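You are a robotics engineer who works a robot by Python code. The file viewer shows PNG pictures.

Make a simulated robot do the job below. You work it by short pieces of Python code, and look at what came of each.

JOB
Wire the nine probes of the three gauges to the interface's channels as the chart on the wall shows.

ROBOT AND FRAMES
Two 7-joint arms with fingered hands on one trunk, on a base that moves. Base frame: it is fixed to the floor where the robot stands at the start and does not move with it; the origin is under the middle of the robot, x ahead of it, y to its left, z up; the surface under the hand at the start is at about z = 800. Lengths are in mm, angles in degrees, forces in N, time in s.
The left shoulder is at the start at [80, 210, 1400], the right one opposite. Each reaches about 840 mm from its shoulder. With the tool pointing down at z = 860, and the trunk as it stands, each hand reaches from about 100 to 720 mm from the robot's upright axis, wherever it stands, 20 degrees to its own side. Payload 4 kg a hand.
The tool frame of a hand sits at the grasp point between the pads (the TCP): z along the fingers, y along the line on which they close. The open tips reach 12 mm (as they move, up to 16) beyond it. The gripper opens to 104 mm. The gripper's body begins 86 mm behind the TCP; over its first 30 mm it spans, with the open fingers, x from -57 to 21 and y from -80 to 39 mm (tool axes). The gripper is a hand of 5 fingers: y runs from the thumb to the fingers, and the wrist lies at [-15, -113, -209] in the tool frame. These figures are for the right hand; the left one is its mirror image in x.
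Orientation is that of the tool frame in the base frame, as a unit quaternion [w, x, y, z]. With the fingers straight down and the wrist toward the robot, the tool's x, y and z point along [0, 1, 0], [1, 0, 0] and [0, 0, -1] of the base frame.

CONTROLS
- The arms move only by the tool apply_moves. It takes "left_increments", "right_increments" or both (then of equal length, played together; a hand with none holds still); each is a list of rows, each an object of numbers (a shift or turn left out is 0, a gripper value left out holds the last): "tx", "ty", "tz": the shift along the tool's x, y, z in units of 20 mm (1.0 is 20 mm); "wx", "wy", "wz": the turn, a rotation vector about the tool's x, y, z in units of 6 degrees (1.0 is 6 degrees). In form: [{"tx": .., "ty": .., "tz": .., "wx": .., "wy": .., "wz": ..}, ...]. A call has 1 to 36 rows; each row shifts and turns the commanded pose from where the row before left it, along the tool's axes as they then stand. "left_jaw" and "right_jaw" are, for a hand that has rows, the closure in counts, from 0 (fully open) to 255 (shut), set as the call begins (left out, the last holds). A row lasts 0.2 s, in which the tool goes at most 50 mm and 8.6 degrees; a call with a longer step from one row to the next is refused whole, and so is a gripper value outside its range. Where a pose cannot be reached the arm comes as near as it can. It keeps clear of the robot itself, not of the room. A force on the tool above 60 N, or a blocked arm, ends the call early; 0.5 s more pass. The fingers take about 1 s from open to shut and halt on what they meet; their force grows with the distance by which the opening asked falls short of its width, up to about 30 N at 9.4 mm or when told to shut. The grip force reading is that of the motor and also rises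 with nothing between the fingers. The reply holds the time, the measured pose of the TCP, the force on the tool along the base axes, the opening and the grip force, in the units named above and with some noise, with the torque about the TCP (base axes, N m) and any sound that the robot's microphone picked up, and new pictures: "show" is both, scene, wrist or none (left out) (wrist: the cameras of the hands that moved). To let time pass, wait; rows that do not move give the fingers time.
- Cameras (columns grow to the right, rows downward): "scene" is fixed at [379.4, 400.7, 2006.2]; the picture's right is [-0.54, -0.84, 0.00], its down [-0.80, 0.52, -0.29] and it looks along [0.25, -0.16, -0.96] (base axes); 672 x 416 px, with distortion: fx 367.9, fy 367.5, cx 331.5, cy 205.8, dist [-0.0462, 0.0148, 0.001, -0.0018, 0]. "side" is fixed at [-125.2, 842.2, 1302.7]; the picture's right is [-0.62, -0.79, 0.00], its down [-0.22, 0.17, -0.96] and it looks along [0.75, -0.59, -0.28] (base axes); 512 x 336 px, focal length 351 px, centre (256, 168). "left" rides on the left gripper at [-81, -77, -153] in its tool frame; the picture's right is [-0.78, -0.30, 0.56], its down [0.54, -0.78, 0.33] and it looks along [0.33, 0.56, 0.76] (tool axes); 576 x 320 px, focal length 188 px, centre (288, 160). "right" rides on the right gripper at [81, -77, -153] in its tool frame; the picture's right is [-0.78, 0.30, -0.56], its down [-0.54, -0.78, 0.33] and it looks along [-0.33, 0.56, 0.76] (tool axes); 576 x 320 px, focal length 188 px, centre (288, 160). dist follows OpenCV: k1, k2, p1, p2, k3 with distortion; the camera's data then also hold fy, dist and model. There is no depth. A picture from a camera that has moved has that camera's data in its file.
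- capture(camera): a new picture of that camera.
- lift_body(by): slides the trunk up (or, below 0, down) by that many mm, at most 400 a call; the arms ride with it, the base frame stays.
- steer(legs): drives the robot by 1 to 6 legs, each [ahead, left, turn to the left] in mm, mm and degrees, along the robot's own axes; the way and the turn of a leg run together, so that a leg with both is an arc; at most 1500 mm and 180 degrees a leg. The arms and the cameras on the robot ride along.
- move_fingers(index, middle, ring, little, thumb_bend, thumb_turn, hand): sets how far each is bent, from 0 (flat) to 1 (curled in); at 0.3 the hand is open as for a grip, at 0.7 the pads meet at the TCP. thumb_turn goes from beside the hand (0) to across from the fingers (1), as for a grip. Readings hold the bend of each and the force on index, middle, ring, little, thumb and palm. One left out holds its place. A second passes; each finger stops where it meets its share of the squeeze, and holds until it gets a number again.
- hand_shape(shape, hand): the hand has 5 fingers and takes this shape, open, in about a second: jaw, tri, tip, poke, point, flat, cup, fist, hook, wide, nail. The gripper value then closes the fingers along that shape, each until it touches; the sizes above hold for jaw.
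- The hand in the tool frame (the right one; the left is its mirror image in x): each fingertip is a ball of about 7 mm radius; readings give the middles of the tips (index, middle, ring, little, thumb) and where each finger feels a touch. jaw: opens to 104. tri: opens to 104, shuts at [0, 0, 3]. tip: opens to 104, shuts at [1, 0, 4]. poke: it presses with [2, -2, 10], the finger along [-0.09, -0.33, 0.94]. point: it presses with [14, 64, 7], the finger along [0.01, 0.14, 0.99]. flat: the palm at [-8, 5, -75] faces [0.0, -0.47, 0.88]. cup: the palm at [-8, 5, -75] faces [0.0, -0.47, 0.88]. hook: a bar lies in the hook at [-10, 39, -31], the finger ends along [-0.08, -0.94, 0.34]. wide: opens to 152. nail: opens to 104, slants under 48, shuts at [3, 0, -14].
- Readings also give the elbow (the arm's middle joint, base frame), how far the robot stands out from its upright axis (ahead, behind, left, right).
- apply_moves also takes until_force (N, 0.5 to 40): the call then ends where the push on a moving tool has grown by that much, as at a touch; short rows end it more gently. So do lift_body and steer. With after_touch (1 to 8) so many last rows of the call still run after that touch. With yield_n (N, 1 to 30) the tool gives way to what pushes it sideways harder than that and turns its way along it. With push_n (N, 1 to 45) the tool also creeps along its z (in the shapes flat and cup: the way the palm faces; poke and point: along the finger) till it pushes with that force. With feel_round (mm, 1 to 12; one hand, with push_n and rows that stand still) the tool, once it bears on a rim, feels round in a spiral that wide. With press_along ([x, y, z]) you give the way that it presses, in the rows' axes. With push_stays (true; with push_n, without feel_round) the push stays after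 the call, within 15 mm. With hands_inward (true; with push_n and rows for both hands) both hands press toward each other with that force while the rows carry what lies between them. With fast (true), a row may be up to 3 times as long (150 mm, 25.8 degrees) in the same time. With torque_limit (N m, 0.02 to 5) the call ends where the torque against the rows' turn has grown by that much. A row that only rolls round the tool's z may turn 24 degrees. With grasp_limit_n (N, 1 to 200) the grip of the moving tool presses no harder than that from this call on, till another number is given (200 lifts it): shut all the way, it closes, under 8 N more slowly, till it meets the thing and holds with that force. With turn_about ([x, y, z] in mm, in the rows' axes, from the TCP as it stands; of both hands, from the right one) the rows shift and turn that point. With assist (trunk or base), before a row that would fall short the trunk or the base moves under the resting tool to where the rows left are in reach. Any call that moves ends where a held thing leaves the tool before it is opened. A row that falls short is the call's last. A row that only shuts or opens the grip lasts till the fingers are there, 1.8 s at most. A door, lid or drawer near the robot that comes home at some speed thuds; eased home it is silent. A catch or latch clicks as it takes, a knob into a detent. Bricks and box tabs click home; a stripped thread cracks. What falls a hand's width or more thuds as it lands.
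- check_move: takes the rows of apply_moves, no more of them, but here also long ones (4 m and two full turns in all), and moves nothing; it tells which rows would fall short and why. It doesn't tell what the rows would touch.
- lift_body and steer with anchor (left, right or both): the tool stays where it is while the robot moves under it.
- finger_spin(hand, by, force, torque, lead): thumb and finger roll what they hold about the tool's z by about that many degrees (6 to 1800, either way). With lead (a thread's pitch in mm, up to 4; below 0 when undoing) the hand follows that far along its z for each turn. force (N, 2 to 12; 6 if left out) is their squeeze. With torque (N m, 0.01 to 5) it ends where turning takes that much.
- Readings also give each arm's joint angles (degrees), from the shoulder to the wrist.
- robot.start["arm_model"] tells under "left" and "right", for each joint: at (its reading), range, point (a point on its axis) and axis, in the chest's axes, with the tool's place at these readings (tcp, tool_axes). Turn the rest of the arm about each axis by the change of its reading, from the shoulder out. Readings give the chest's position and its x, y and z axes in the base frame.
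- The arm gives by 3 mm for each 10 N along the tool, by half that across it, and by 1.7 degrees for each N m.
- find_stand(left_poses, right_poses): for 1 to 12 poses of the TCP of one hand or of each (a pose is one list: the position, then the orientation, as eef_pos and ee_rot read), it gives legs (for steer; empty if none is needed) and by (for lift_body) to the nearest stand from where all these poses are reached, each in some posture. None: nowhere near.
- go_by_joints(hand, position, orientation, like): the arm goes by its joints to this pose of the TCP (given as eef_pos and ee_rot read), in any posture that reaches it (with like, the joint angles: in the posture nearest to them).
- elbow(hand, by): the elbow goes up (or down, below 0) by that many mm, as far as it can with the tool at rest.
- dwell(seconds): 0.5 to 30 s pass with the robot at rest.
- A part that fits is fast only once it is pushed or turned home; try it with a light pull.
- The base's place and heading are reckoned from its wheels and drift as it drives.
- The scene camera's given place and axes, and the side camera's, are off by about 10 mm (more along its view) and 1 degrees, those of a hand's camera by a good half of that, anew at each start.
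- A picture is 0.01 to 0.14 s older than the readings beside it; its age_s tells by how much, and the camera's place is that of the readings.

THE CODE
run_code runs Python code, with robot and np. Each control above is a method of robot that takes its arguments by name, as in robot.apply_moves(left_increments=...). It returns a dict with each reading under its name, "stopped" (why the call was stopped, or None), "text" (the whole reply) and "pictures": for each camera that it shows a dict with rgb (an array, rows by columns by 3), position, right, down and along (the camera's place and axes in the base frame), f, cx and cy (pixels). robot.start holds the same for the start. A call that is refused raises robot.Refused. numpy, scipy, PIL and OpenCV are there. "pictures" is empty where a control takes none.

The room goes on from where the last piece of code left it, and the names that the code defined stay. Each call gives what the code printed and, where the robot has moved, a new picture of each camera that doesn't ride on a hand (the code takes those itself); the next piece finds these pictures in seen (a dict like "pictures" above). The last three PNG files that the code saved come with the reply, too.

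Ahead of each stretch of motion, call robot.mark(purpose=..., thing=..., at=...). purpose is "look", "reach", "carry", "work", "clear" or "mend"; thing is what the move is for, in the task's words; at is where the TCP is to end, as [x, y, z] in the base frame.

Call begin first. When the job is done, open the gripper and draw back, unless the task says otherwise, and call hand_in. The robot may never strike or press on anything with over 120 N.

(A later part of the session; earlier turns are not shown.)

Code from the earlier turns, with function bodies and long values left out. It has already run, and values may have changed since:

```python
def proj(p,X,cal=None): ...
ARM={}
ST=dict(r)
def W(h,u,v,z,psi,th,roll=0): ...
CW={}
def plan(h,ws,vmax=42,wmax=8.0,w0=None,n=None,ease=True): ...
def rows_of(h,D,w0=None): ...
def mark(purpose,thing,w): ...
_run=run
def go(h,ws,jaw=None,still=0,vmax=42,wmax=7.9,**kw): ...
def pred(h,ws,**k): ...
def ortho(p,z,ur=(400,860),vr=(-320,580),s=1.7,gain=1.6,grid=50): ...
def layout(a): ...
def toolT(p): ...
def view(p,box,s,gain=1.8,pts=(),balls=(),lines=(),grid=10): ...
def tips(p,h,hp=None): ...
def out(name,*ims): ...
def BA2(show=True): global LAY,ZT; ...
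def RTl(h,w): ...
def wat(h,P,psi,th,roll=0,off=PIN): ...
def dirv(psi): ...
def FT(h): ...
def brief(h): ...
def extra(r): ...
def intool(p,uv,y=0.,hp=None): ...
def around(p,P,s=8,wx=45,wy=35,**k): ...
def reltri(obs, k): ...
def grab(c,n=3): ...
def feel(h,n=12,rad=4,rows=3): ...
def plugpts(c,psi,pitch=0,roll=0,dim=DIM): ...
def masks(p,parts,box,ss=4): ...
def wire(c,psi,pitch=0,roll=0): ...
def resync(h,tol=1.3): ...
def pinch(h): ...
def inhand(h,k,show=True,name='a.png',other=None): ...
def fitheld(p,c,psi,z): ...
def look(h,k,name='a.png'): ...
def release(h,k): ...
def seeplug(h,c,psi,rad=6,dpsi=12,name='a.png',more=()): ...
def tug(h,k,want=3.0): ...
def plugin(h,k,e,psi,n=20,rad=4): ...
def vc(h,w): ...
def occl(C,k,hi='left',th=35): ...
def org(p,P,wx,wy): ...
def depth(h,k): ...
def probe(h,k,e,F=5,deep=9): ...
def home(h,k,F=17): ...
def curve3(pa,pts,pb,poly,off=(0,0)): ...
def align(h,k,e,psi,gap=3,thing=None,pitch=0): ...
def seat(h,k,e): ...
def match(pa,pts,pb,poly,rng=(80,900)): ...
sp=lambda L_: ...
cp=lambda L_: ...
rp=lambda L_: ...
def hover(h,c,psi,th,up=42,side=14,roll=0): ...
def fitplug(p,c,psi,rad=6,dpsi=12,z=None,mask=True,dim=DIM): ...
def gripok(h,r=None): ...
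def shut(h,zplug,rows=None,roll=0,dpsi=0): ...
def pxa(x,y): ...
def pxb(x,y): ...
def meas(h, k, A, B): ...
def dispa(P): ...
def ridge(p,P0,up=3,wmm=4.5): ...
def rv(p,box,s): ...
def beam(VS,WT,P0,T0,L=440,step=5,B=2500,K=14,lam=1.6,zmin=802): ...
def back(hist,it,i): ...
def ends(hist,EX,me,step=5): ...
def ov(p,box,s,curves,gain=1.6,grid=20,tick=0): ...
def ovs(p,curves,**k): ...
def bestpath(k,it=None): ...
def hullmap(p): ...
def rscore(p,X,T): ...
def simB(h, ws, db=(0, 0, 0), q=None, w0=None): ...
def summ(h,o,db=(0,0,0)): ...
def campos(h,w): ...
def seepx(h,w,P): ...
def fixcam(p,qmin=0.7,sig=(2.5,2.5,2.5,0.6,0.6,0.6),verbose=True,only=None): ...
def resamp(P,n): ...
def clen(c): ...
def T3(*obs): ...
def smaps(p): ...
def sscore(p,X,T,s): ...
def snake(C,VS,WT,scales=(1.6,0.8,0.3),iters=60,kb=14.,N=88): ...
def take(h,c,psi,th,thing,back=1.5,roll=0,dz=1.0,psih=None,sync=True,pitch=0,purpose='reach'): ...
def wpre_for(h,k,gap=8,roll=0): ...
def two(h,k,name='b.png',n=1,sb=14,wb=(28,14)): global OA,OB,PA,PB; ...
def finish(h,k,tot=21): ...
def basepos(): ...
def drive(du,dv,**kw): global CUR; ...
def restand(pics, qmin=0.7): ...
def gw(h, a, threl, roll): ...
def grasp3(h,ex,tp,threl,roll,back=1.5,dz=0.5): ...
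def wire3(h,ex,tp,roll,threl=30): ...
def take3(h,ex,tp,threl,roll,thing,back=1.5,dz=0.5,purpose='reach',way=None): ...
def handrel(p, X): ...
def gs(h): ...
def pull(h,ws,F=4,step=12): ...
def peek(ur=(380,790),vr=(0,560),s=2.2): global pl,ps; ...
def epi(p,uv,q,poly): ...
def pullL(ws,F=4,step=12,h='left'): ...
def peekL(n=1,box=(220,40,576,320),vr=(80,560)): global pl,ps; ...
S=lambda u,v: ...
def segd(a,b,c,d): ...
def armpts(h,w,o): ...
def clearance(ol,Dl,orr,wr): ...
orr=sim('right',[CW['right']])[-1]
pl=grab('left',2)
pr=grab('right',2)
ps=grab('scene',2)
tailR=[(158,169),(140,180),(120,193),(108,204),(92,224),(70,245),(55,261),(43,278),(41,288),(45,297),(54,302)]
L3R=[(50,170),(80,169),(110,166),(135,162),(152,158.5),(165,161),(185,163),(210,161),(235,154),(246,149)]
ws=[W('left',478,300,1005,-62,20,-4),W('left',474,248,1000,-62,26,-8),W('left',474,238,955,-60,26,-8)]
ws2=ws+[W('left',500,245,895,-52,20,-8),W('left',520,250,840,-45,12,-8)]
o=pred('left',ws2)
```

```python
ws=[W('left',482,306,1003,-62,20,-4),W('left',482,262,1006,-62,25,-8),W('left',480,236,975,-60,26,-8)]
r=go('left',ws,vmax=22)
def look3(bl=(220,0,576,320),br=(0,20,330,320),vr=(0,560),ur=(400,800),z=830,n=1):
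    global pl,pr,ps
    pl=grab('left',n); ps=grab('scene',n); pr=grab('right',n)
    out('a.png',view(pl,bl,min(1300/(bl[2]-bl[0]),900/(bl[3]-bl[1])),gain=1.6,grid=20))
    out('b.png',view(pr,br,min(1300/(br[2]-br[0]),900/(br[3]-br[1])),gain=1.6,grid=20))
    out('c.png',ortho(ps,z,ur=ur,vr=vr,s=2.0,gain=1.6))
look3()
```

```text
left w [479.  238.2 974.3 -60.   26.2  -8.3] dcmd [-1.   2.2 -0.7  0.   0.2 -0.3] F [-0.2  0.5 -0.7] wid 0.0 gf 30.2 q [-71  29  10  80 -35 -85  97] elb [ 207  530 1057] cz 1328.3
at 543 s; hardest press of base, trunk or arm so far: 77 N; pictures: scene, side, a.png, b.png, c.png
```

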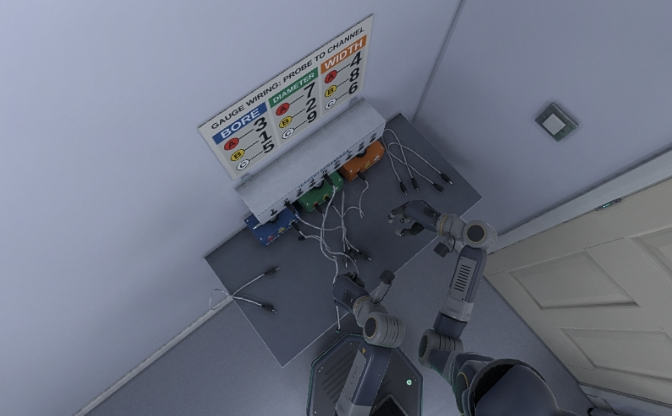

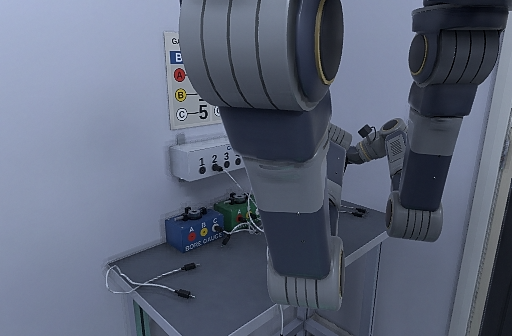

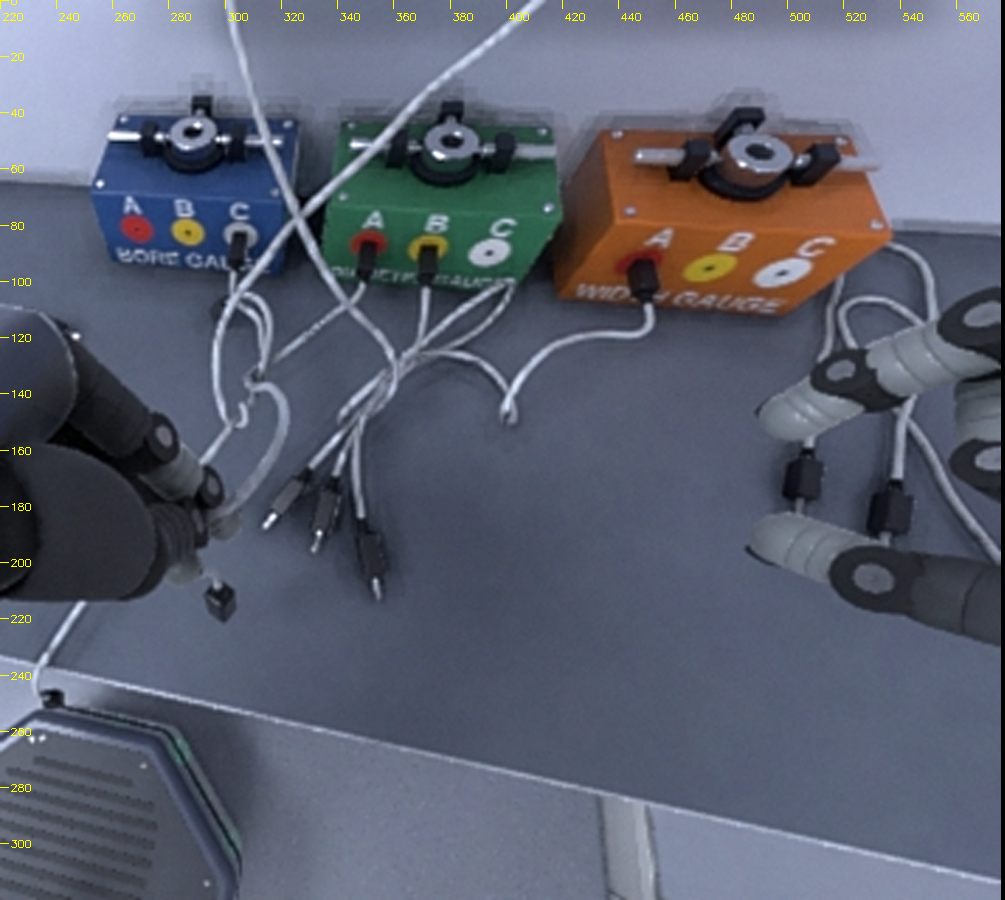

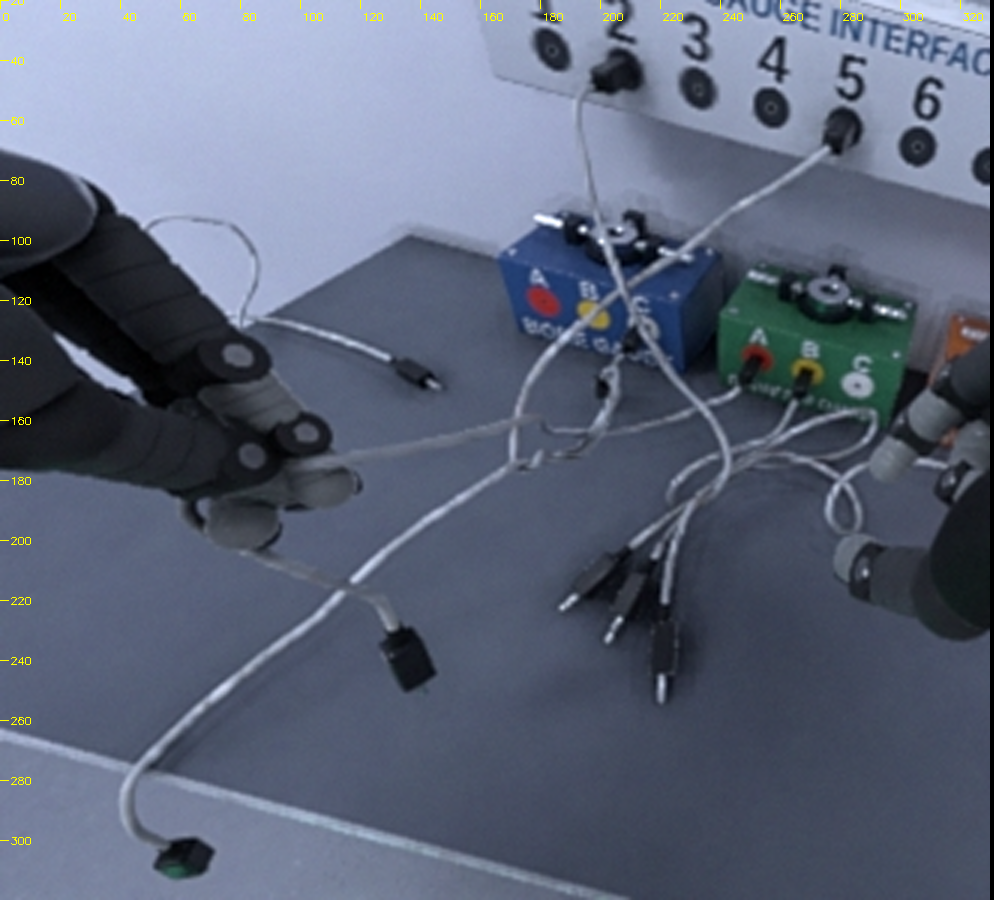

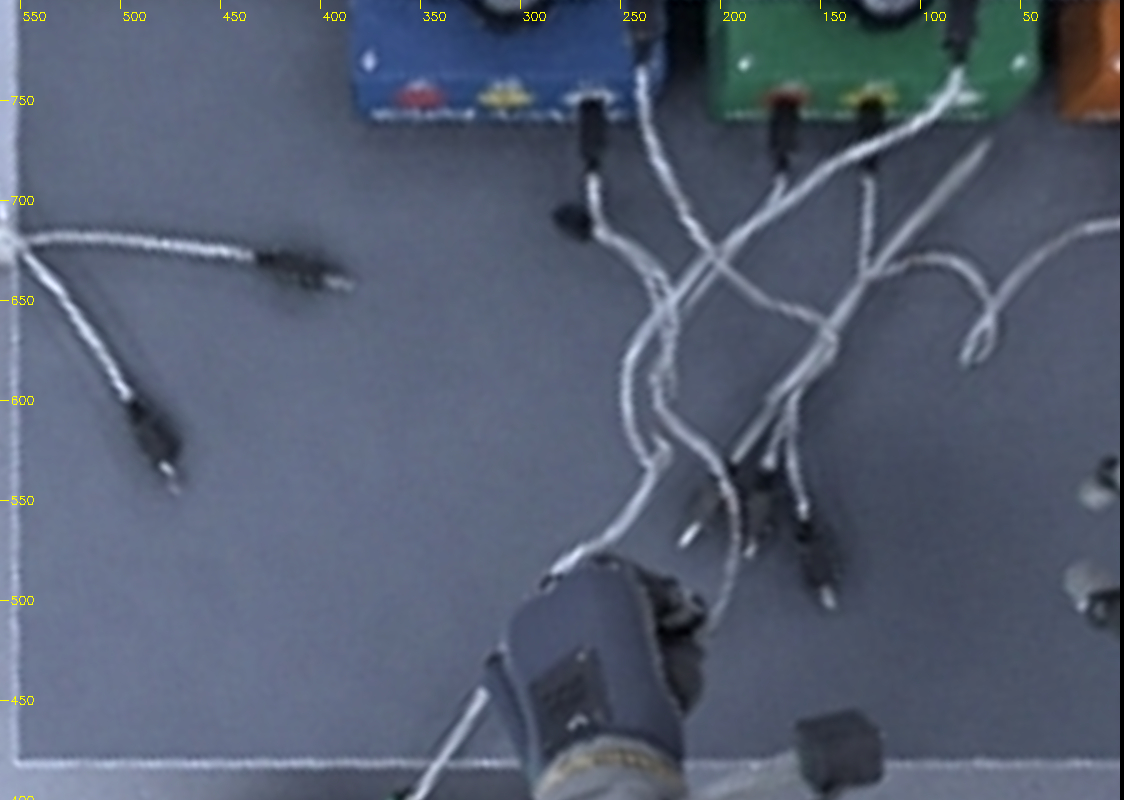

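```python
fixcam(pl); fixcam(pr)
print('Q2 exit',end=' ');T3((pl,(297,208)),(pr,(130.5,229)))
print('Q2 nose',end=' ');T3((pl,(299,217)),(pr,(140,247)))
print('L1a',end=' ');T3((pl,(238,248)),(pr,(61,306)))
print('K',end=' ');T3((pl,(303,151)),(pr,(173,176)))
print('hook',end=' ');T3((pl,(309,136)),(pr,(181,162)))
tailR=[(171,175),(160,181),(140,194),(120,211),(105,225),(80,244),(60,263),(45,279),(42,288)]
for uv in [(299,154),(292,163),(249,215),(240,228),(234,238)]:
    print(uv,epi(pl,uv,pr,tailR))
tailS=np.array([proj(ps,np.array([u,v,830.]))[0] for u,v in [(565,236),(545,247),(528,262),(517,282)]])
for uv in [(160,181),(140,194),(120,211)]: print(uv,epi(pr,uv,ps,tailS))
out('a.png',view(pl,(280,85,340,170),10,gain=1.7,grid=10),view(pr,(160,130,220,190),12,gain=1.7,grid=10))
```

```text
left 6 nz [ 0.9  0.3  0.1 -0.1  0.2 -0. ] rms 0.04
right 10 nz [ 0.9  0.5 -0.9  0.1  0.   0. ] rms 0.09
Q2 exit [473.  233.9 891.9] [np.float64(0.5), np.float64(0.7)]
Q2 nose [466.7 231.8 852.8] [np.float64(0.4), np.float64(0.5)]
L1a [394.7 364.3 701.8] [np.float64(0.0), np.float64(0.0)]
K [562.4 240.4 886.5] [np.float64(0.2), np.float64(0.3)]
hook [579.4 233.6 904.6] [np.float64(0.5), np.float64(0.5)]
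(299, 154) (array([555.8, 245.4, 888.6]), 0.3)
(292, 163) (array([539.1, 253.2, 888.9]), 0.4)
(249, 215) (array([457.6, 316.5, 832.1]), 0.4)
(240, 228) (array([435. , 332.2, 813.8]), 0.0)
(234, 238) (array([416.9, 342.9, 800. ]), 0.2)
(160, 181) (array([545.5, 248.8, 890.3]), 0.0)
(140, 194) (array([523.6, 266.8, 879. ]), 0.1)
(120, 211) (array([502. , 288.4, 856.6]), 4.7)
at 543 s; hardest press of base, trunk or arm so far: 77 N; pictures: a.png
```

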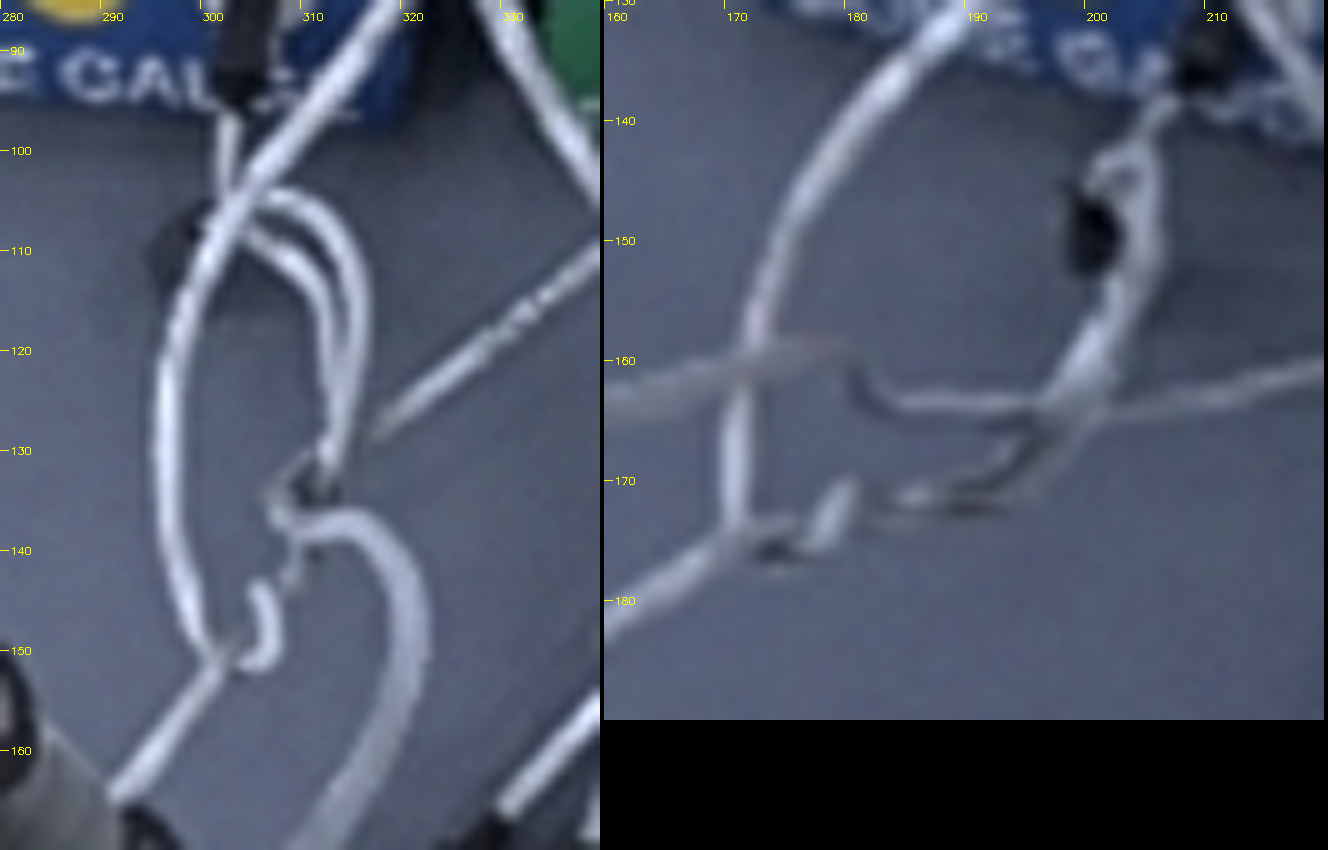

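```python
ws=[W('left',470,208,945,-60,24,-8),W('left',476,222,895,-54,18,-8),W('left',485,243,836,-46,12,-8)]
o=pred('left',ws); print(clearance(o,plan('left',ws),orr,CW['right']))
mark('mend',"DIAMETER A's lead: lay its free end down",ws[-1])
r=go('left',ws,vmax=22)
look3()
```

```text
pred left n 5 q [-67.7  39.7  11.1  40.6 -38.6 -78.8 114.9] err 0.0 minmargin 31 elb [ 232.8  483.9 1085.4] elb vmin 484 elb zmin 1063 wrist [ 384.   226.2 1051.3]
107.16423291862745
left w [485.1 244.1 834.8 -46.2  12.   -8.2] dcmd [ 0.1  1.1 -1.2 -0.2 -0.  -0.2] F [-0.3  0.9  0.3] wid 0.0 gf 30.0 q [-68  39  11  42 -38 -79 115] elb [ 232  491 1085] cz 1328.3
at 545 s; hardest press of base, trunk or arm so far: 77 N; pictures: scene, side, a.png, b.png, c.png
```

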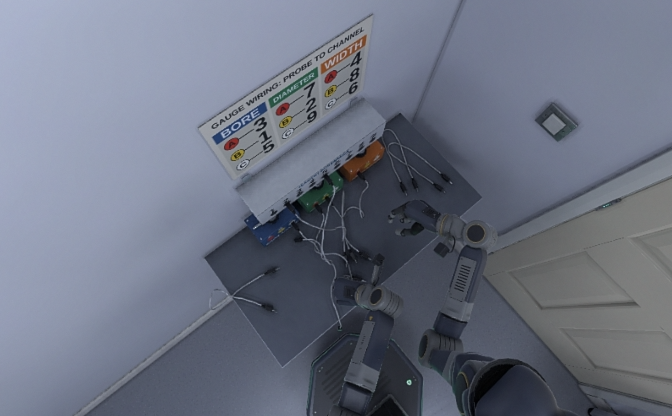

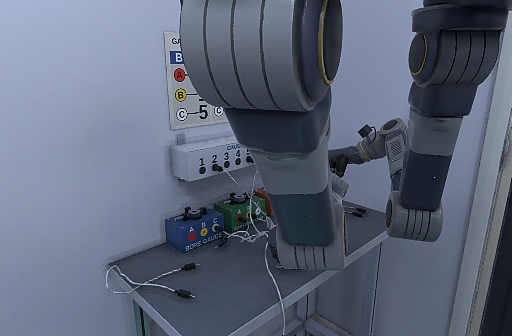

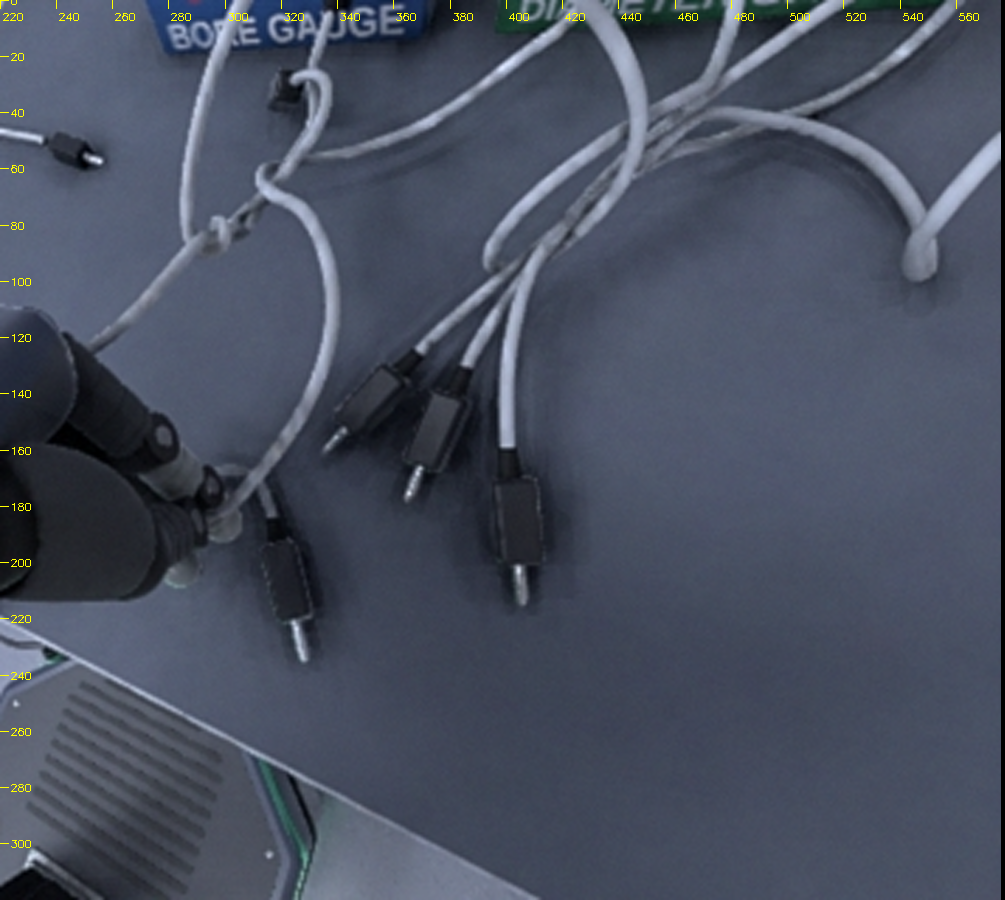

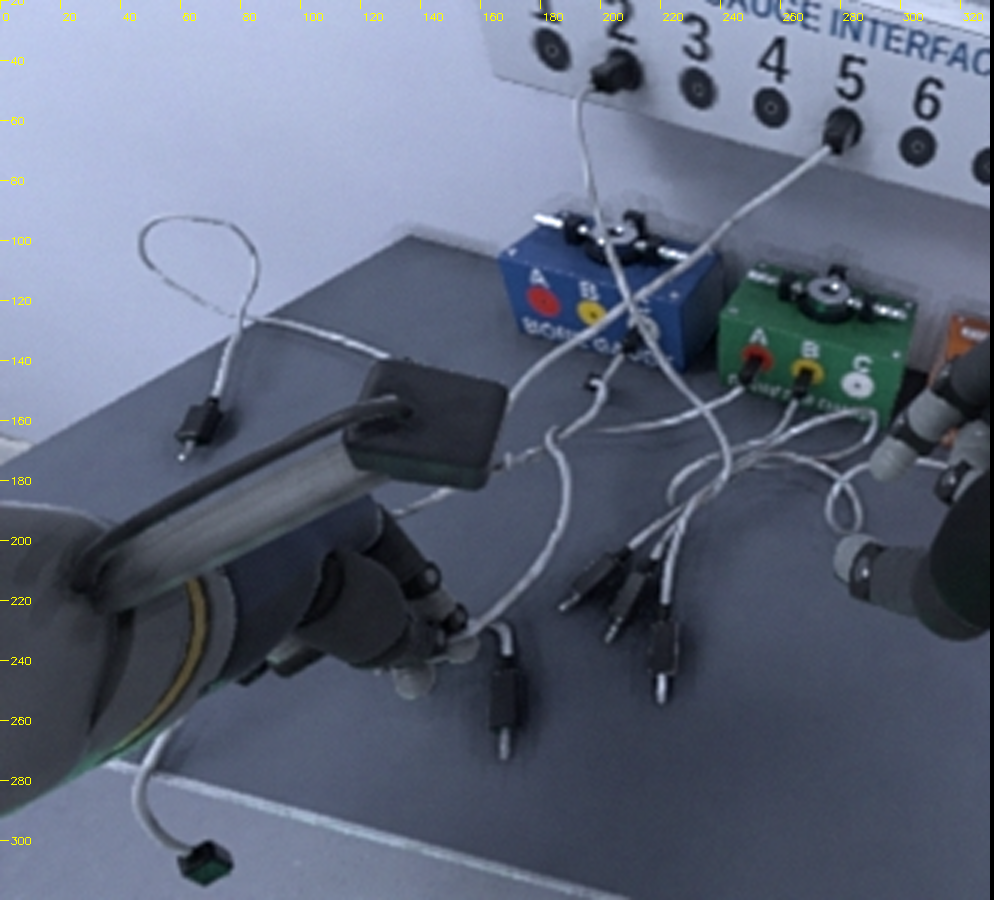

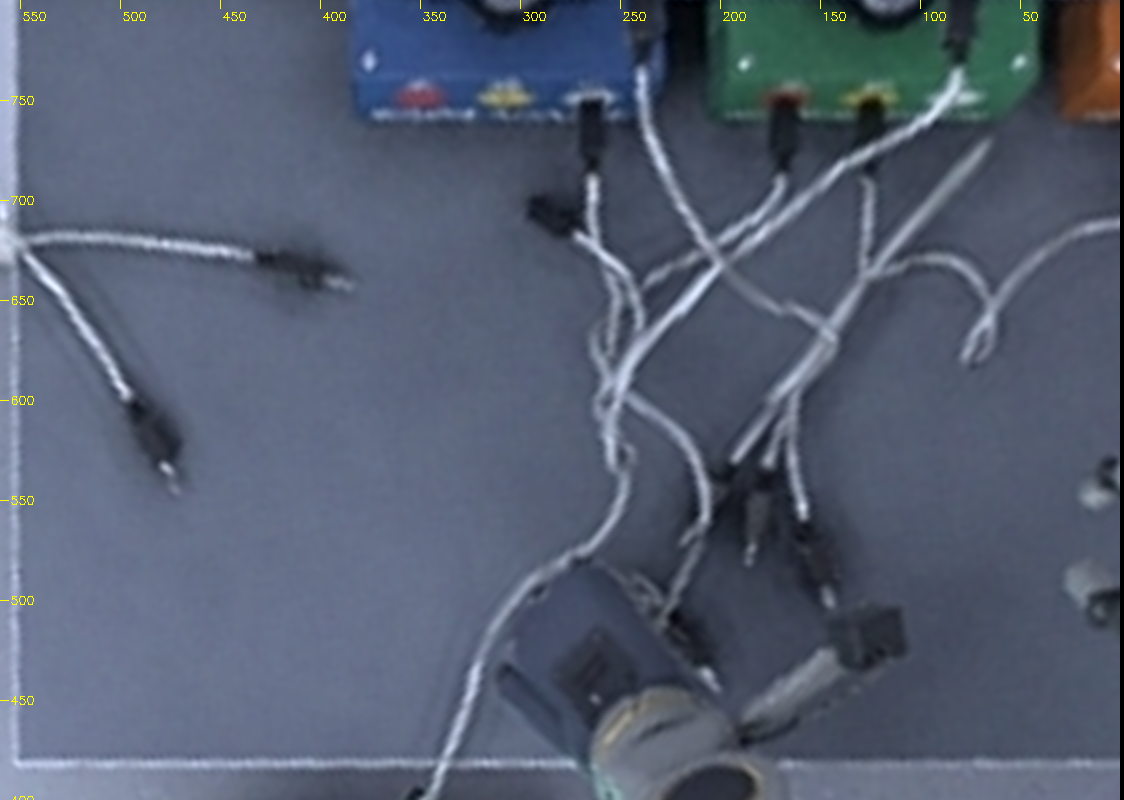

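```python
w0=CW['left'].copy()
mark('clear',"DIAMETER A's lead",w0+[-6,4,45,0,0,0])
r=_run('left',np.array([w0+[0,0,2,0,0,0],w0+[0,0,4,0,0,0],w0+[0,0,8,0,0,0],w0+[-1,1,18,0,0,0],w0+[-4,3,34,0,0,0],w0+[-6,4,45,0,0,0]]),jaw=110)
print(ST['left_finger forces'],ST['left_fingertips'])
look3()
```

```text
left w [479.3 248.3 881.  -46.4  12.   -8.2] dcmd [ 0.3  1.3  0.  -0.4 -0.  -0.2] F [-0.3 -0.3 -0.3] wid 60.6 gf 0.0 q [-70  38  11  53 -38 -87 110] elb [ 227  494 1079] cz 1328.3
[0.0, 0.0, 0.1, 0.0, 0.0, 0.0] [[-9.1, 36.3, 4.3], [8.0, 36.6, 4.1], [25.4, -6.7, -54.7], [36.0, -8.1, -62.0], [0.2, -37.9, 2.8]]
at 546 s; hardest press of base, trunk or arm so far: 77 N; pictures: scene, side, a.png, b.png, c.png
```

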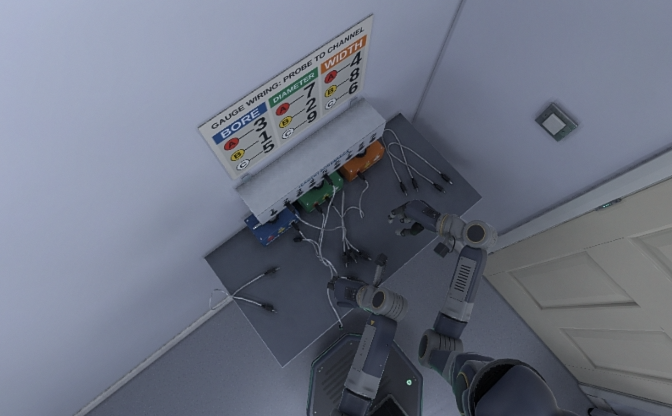

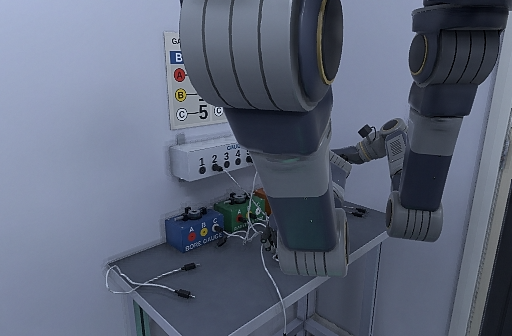

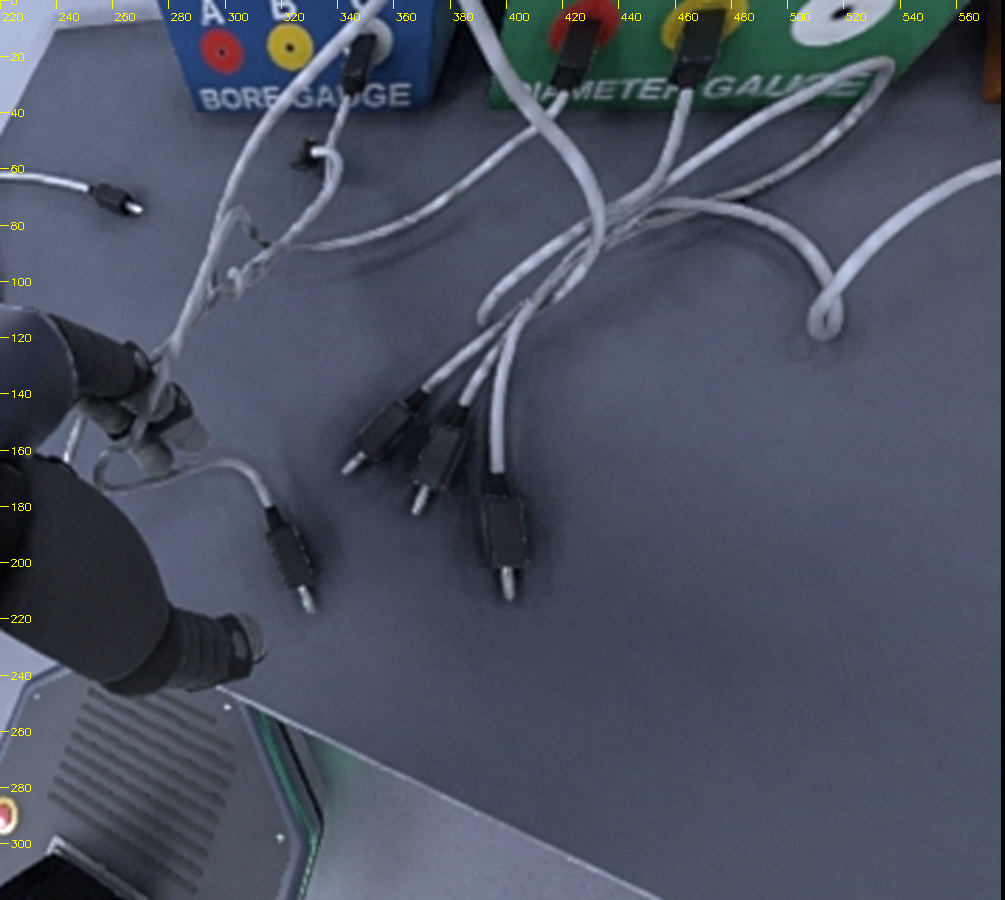

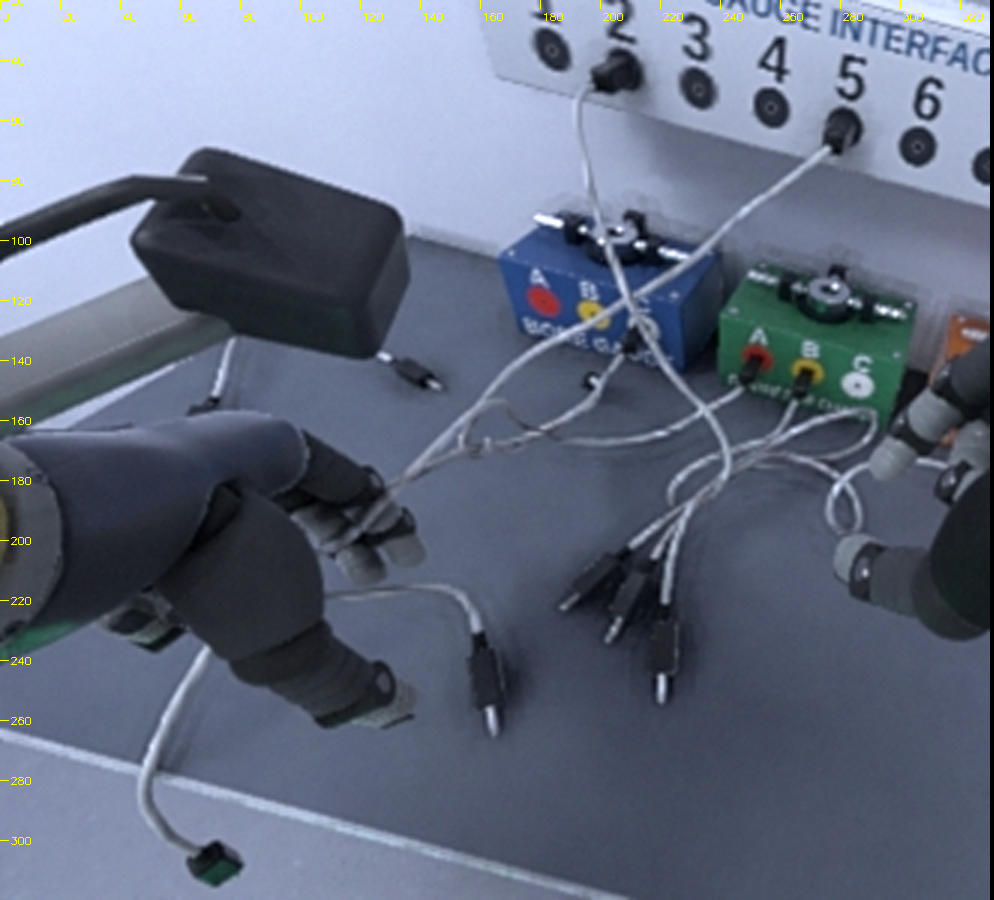

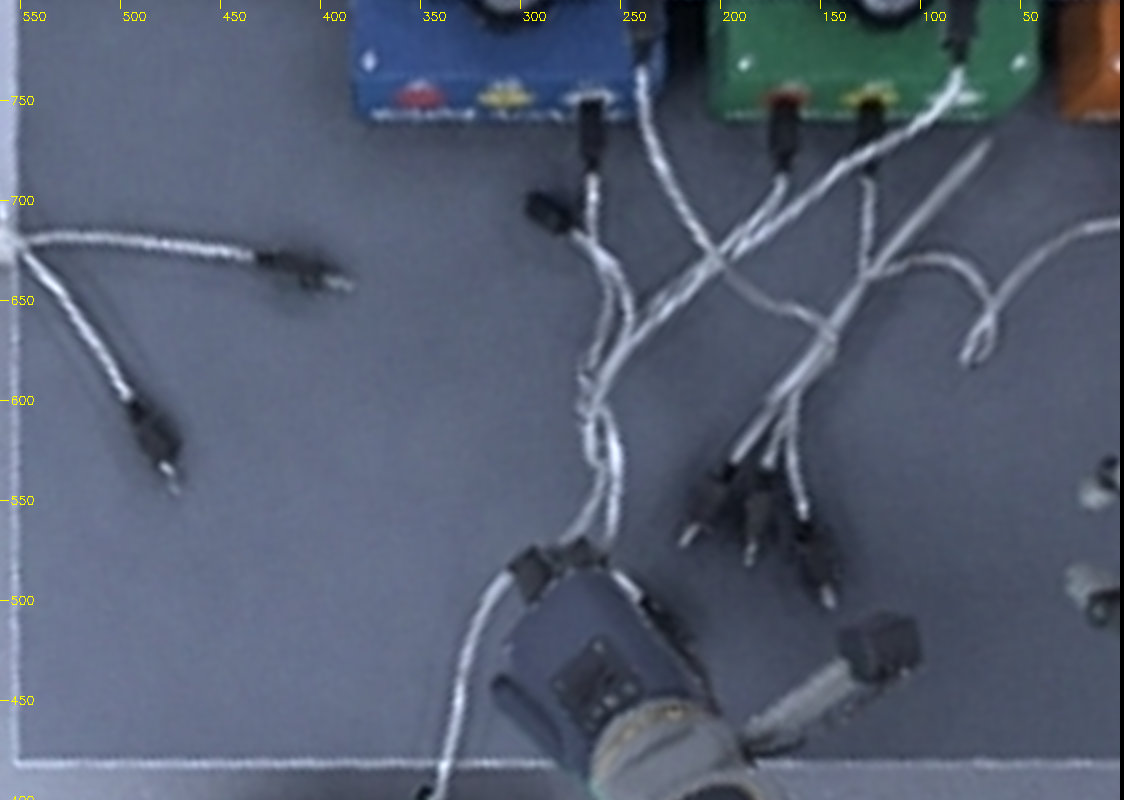

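```python
ws=[W('left',450,228,868,-60,20,-2)]
o=pred('left',ws); print(clearance(o,plan('left',ws),orr,CW['right']))
mark('clear',"DIAMETER A's lead",ws[-1])
r=_run('left',plan('left',ws,n=4),jaw=0,still=1)
print(ST['left_finger forces'],ST['left_fingertips'])
look3()
```

```text
pred left n 4 q [-72.5  28.4   4.   59.5 -40.5 -77.7 110.9] err 0.0 minmargin 30 elb [ 205.2  528.6 1055.4] elb vmin 495 elb zmin 1055 wrist [ 314.8  248.8 1063.3]
120.41833520124739
left w [449.4 228.6 867.3 -59.9  20.2  -2.3] dcmd [-0.6  0.6 -0.7  0.1  0.2 -0.3] F [ 0.5  0.3 -0.5] wid 96.9 gf 0.0 q [-74  28   6  60 -41 -78 111] elb [ 203  533 1055] cz 1328.3
[0.1, 0.0, 0.1, 0.0, 0.1, 0.0] [[-7.8, 54.4, 4.0], [7.9, 57.4, 4.4], [25.4, -6.7, -54.7], [36.0, -8.1, -62.0], [-0.1, -60.5, 1.3]]
at 550 s; hardest press of base, trunk or arm so far: 77 N; pictures: scene, side, a.png, b.png, c.png
```

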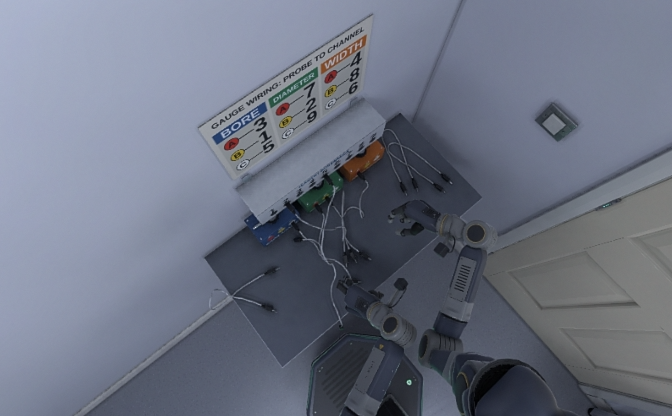

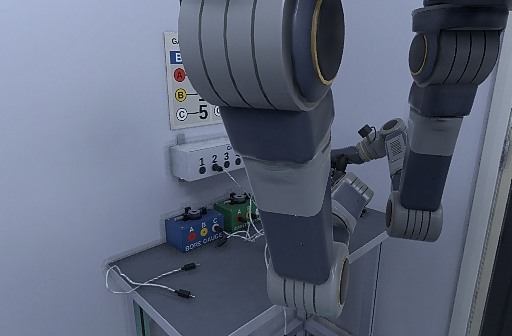

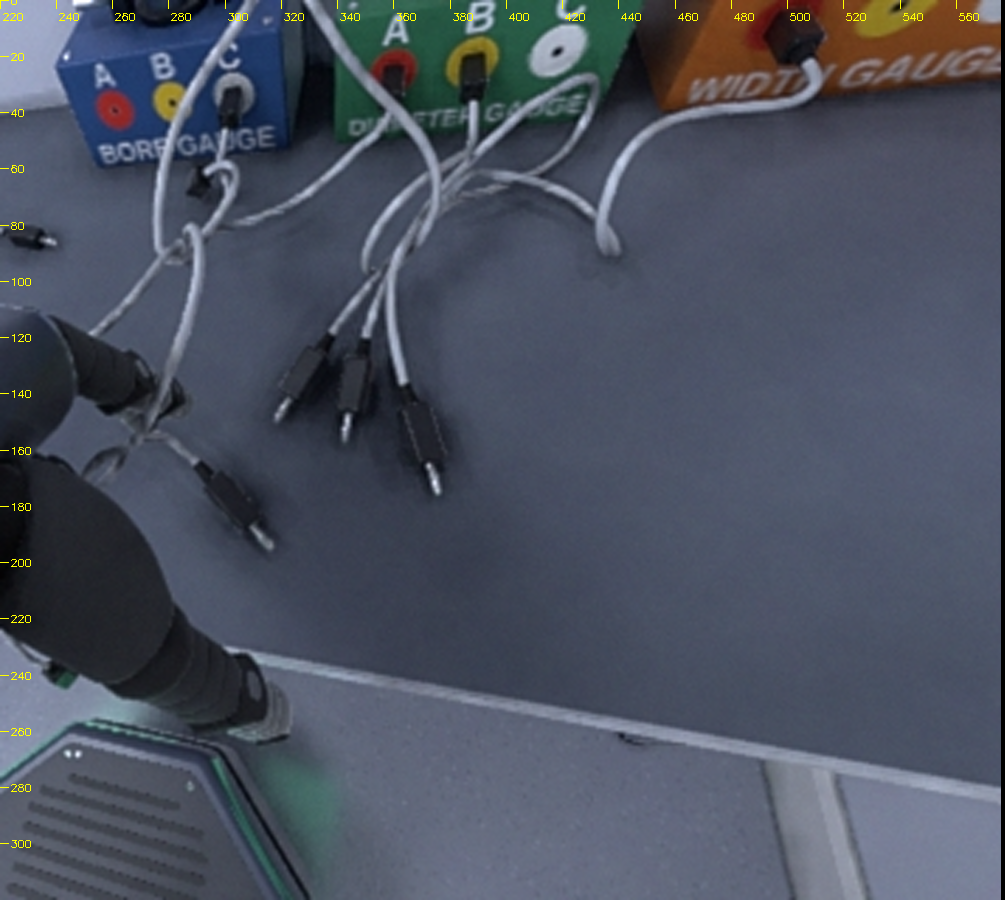

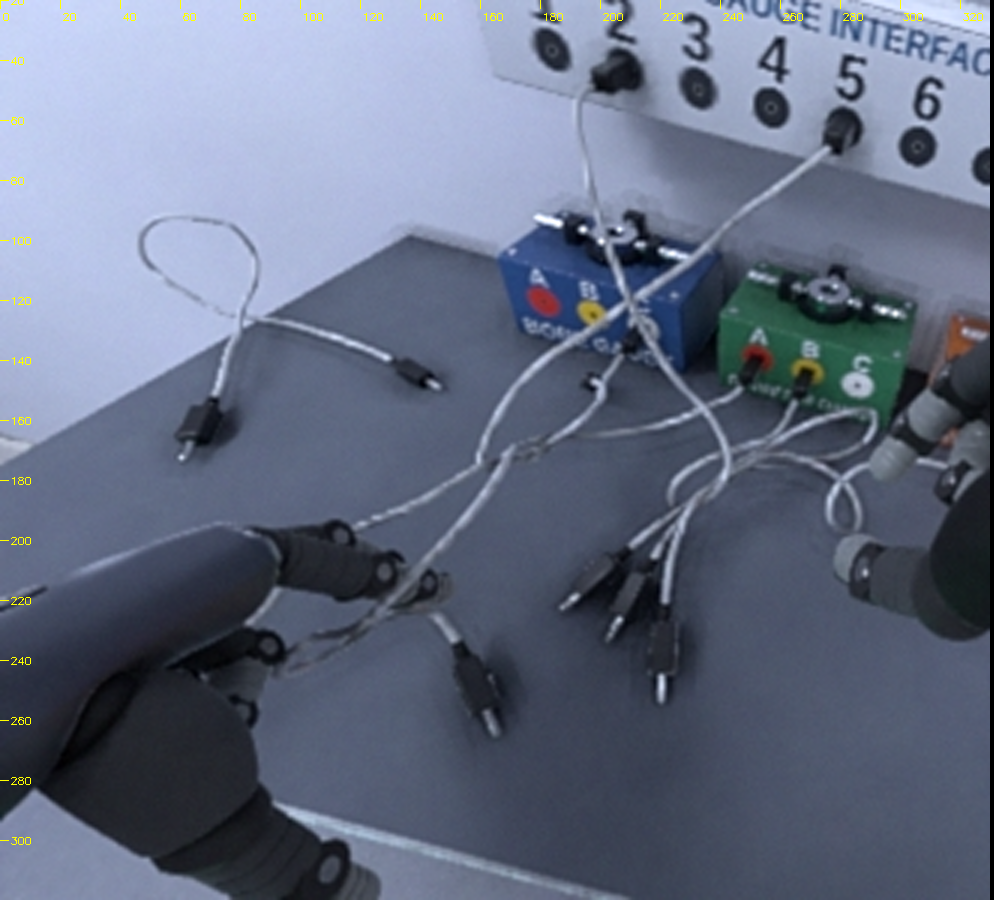

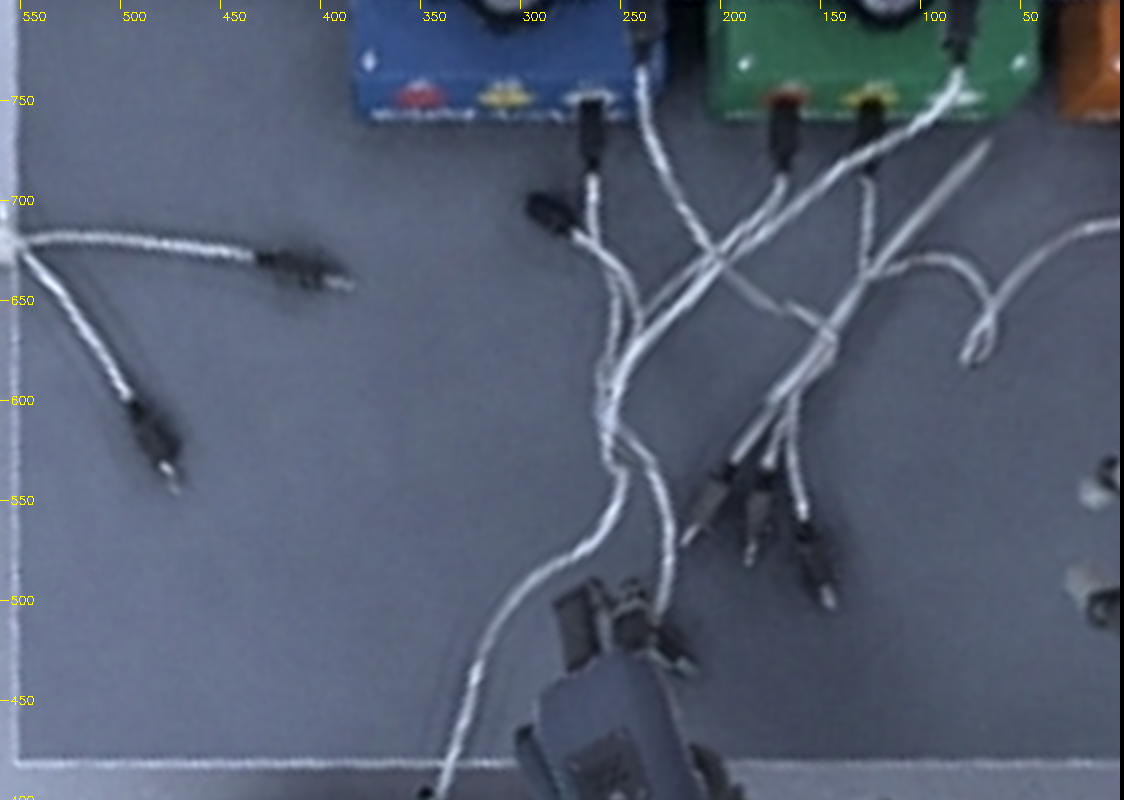

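```python
ws=[W('left',455,233,895,-59,19,-2),W('left',460,262,925,-52,16,0),W('left',462,312,915,-40,12,4)]
o=pred('left',ws); print(clearance(o,plan('left',ws),orr,CW['right']))
mark('reach',"the loose lead twisted round BORE C's lead",W('left',462,322,820,-30,12,4))
r=go('left',ws,vmax=30)
print(ST['left_finger forces'])
look3()
```

```text
pred left n 5 q [ -73.3   30.5    9.7   65.4  -47.5 -100.6  111.6] err 0.0 minmargin 14 elb [ 204.6  518.2 1060.2] elb vmin 518 elb zmin 1057 wrist [ 335.7  251.9 1108. ]
121.41524391824859
left w [460.9 314.1 915.2 -40.2  12.2   3.8] dcmd [-1.1  2.1  0.2 -0.2  0.2 -0.2] F [-0.5  0.6 -0.5] wid 96.9 gf 0.0 q [ -73   30    8   66  -46 -101  112] elb [ 206  525 1057] cz 1328.3
[0.0, 0.1, 0.0, 0.0, 0.0, 0.0]
at 554 s; hardest press of base, trunk or arm so far: 77 N; pictures: scene, side, a.png, b.png, c.png
```

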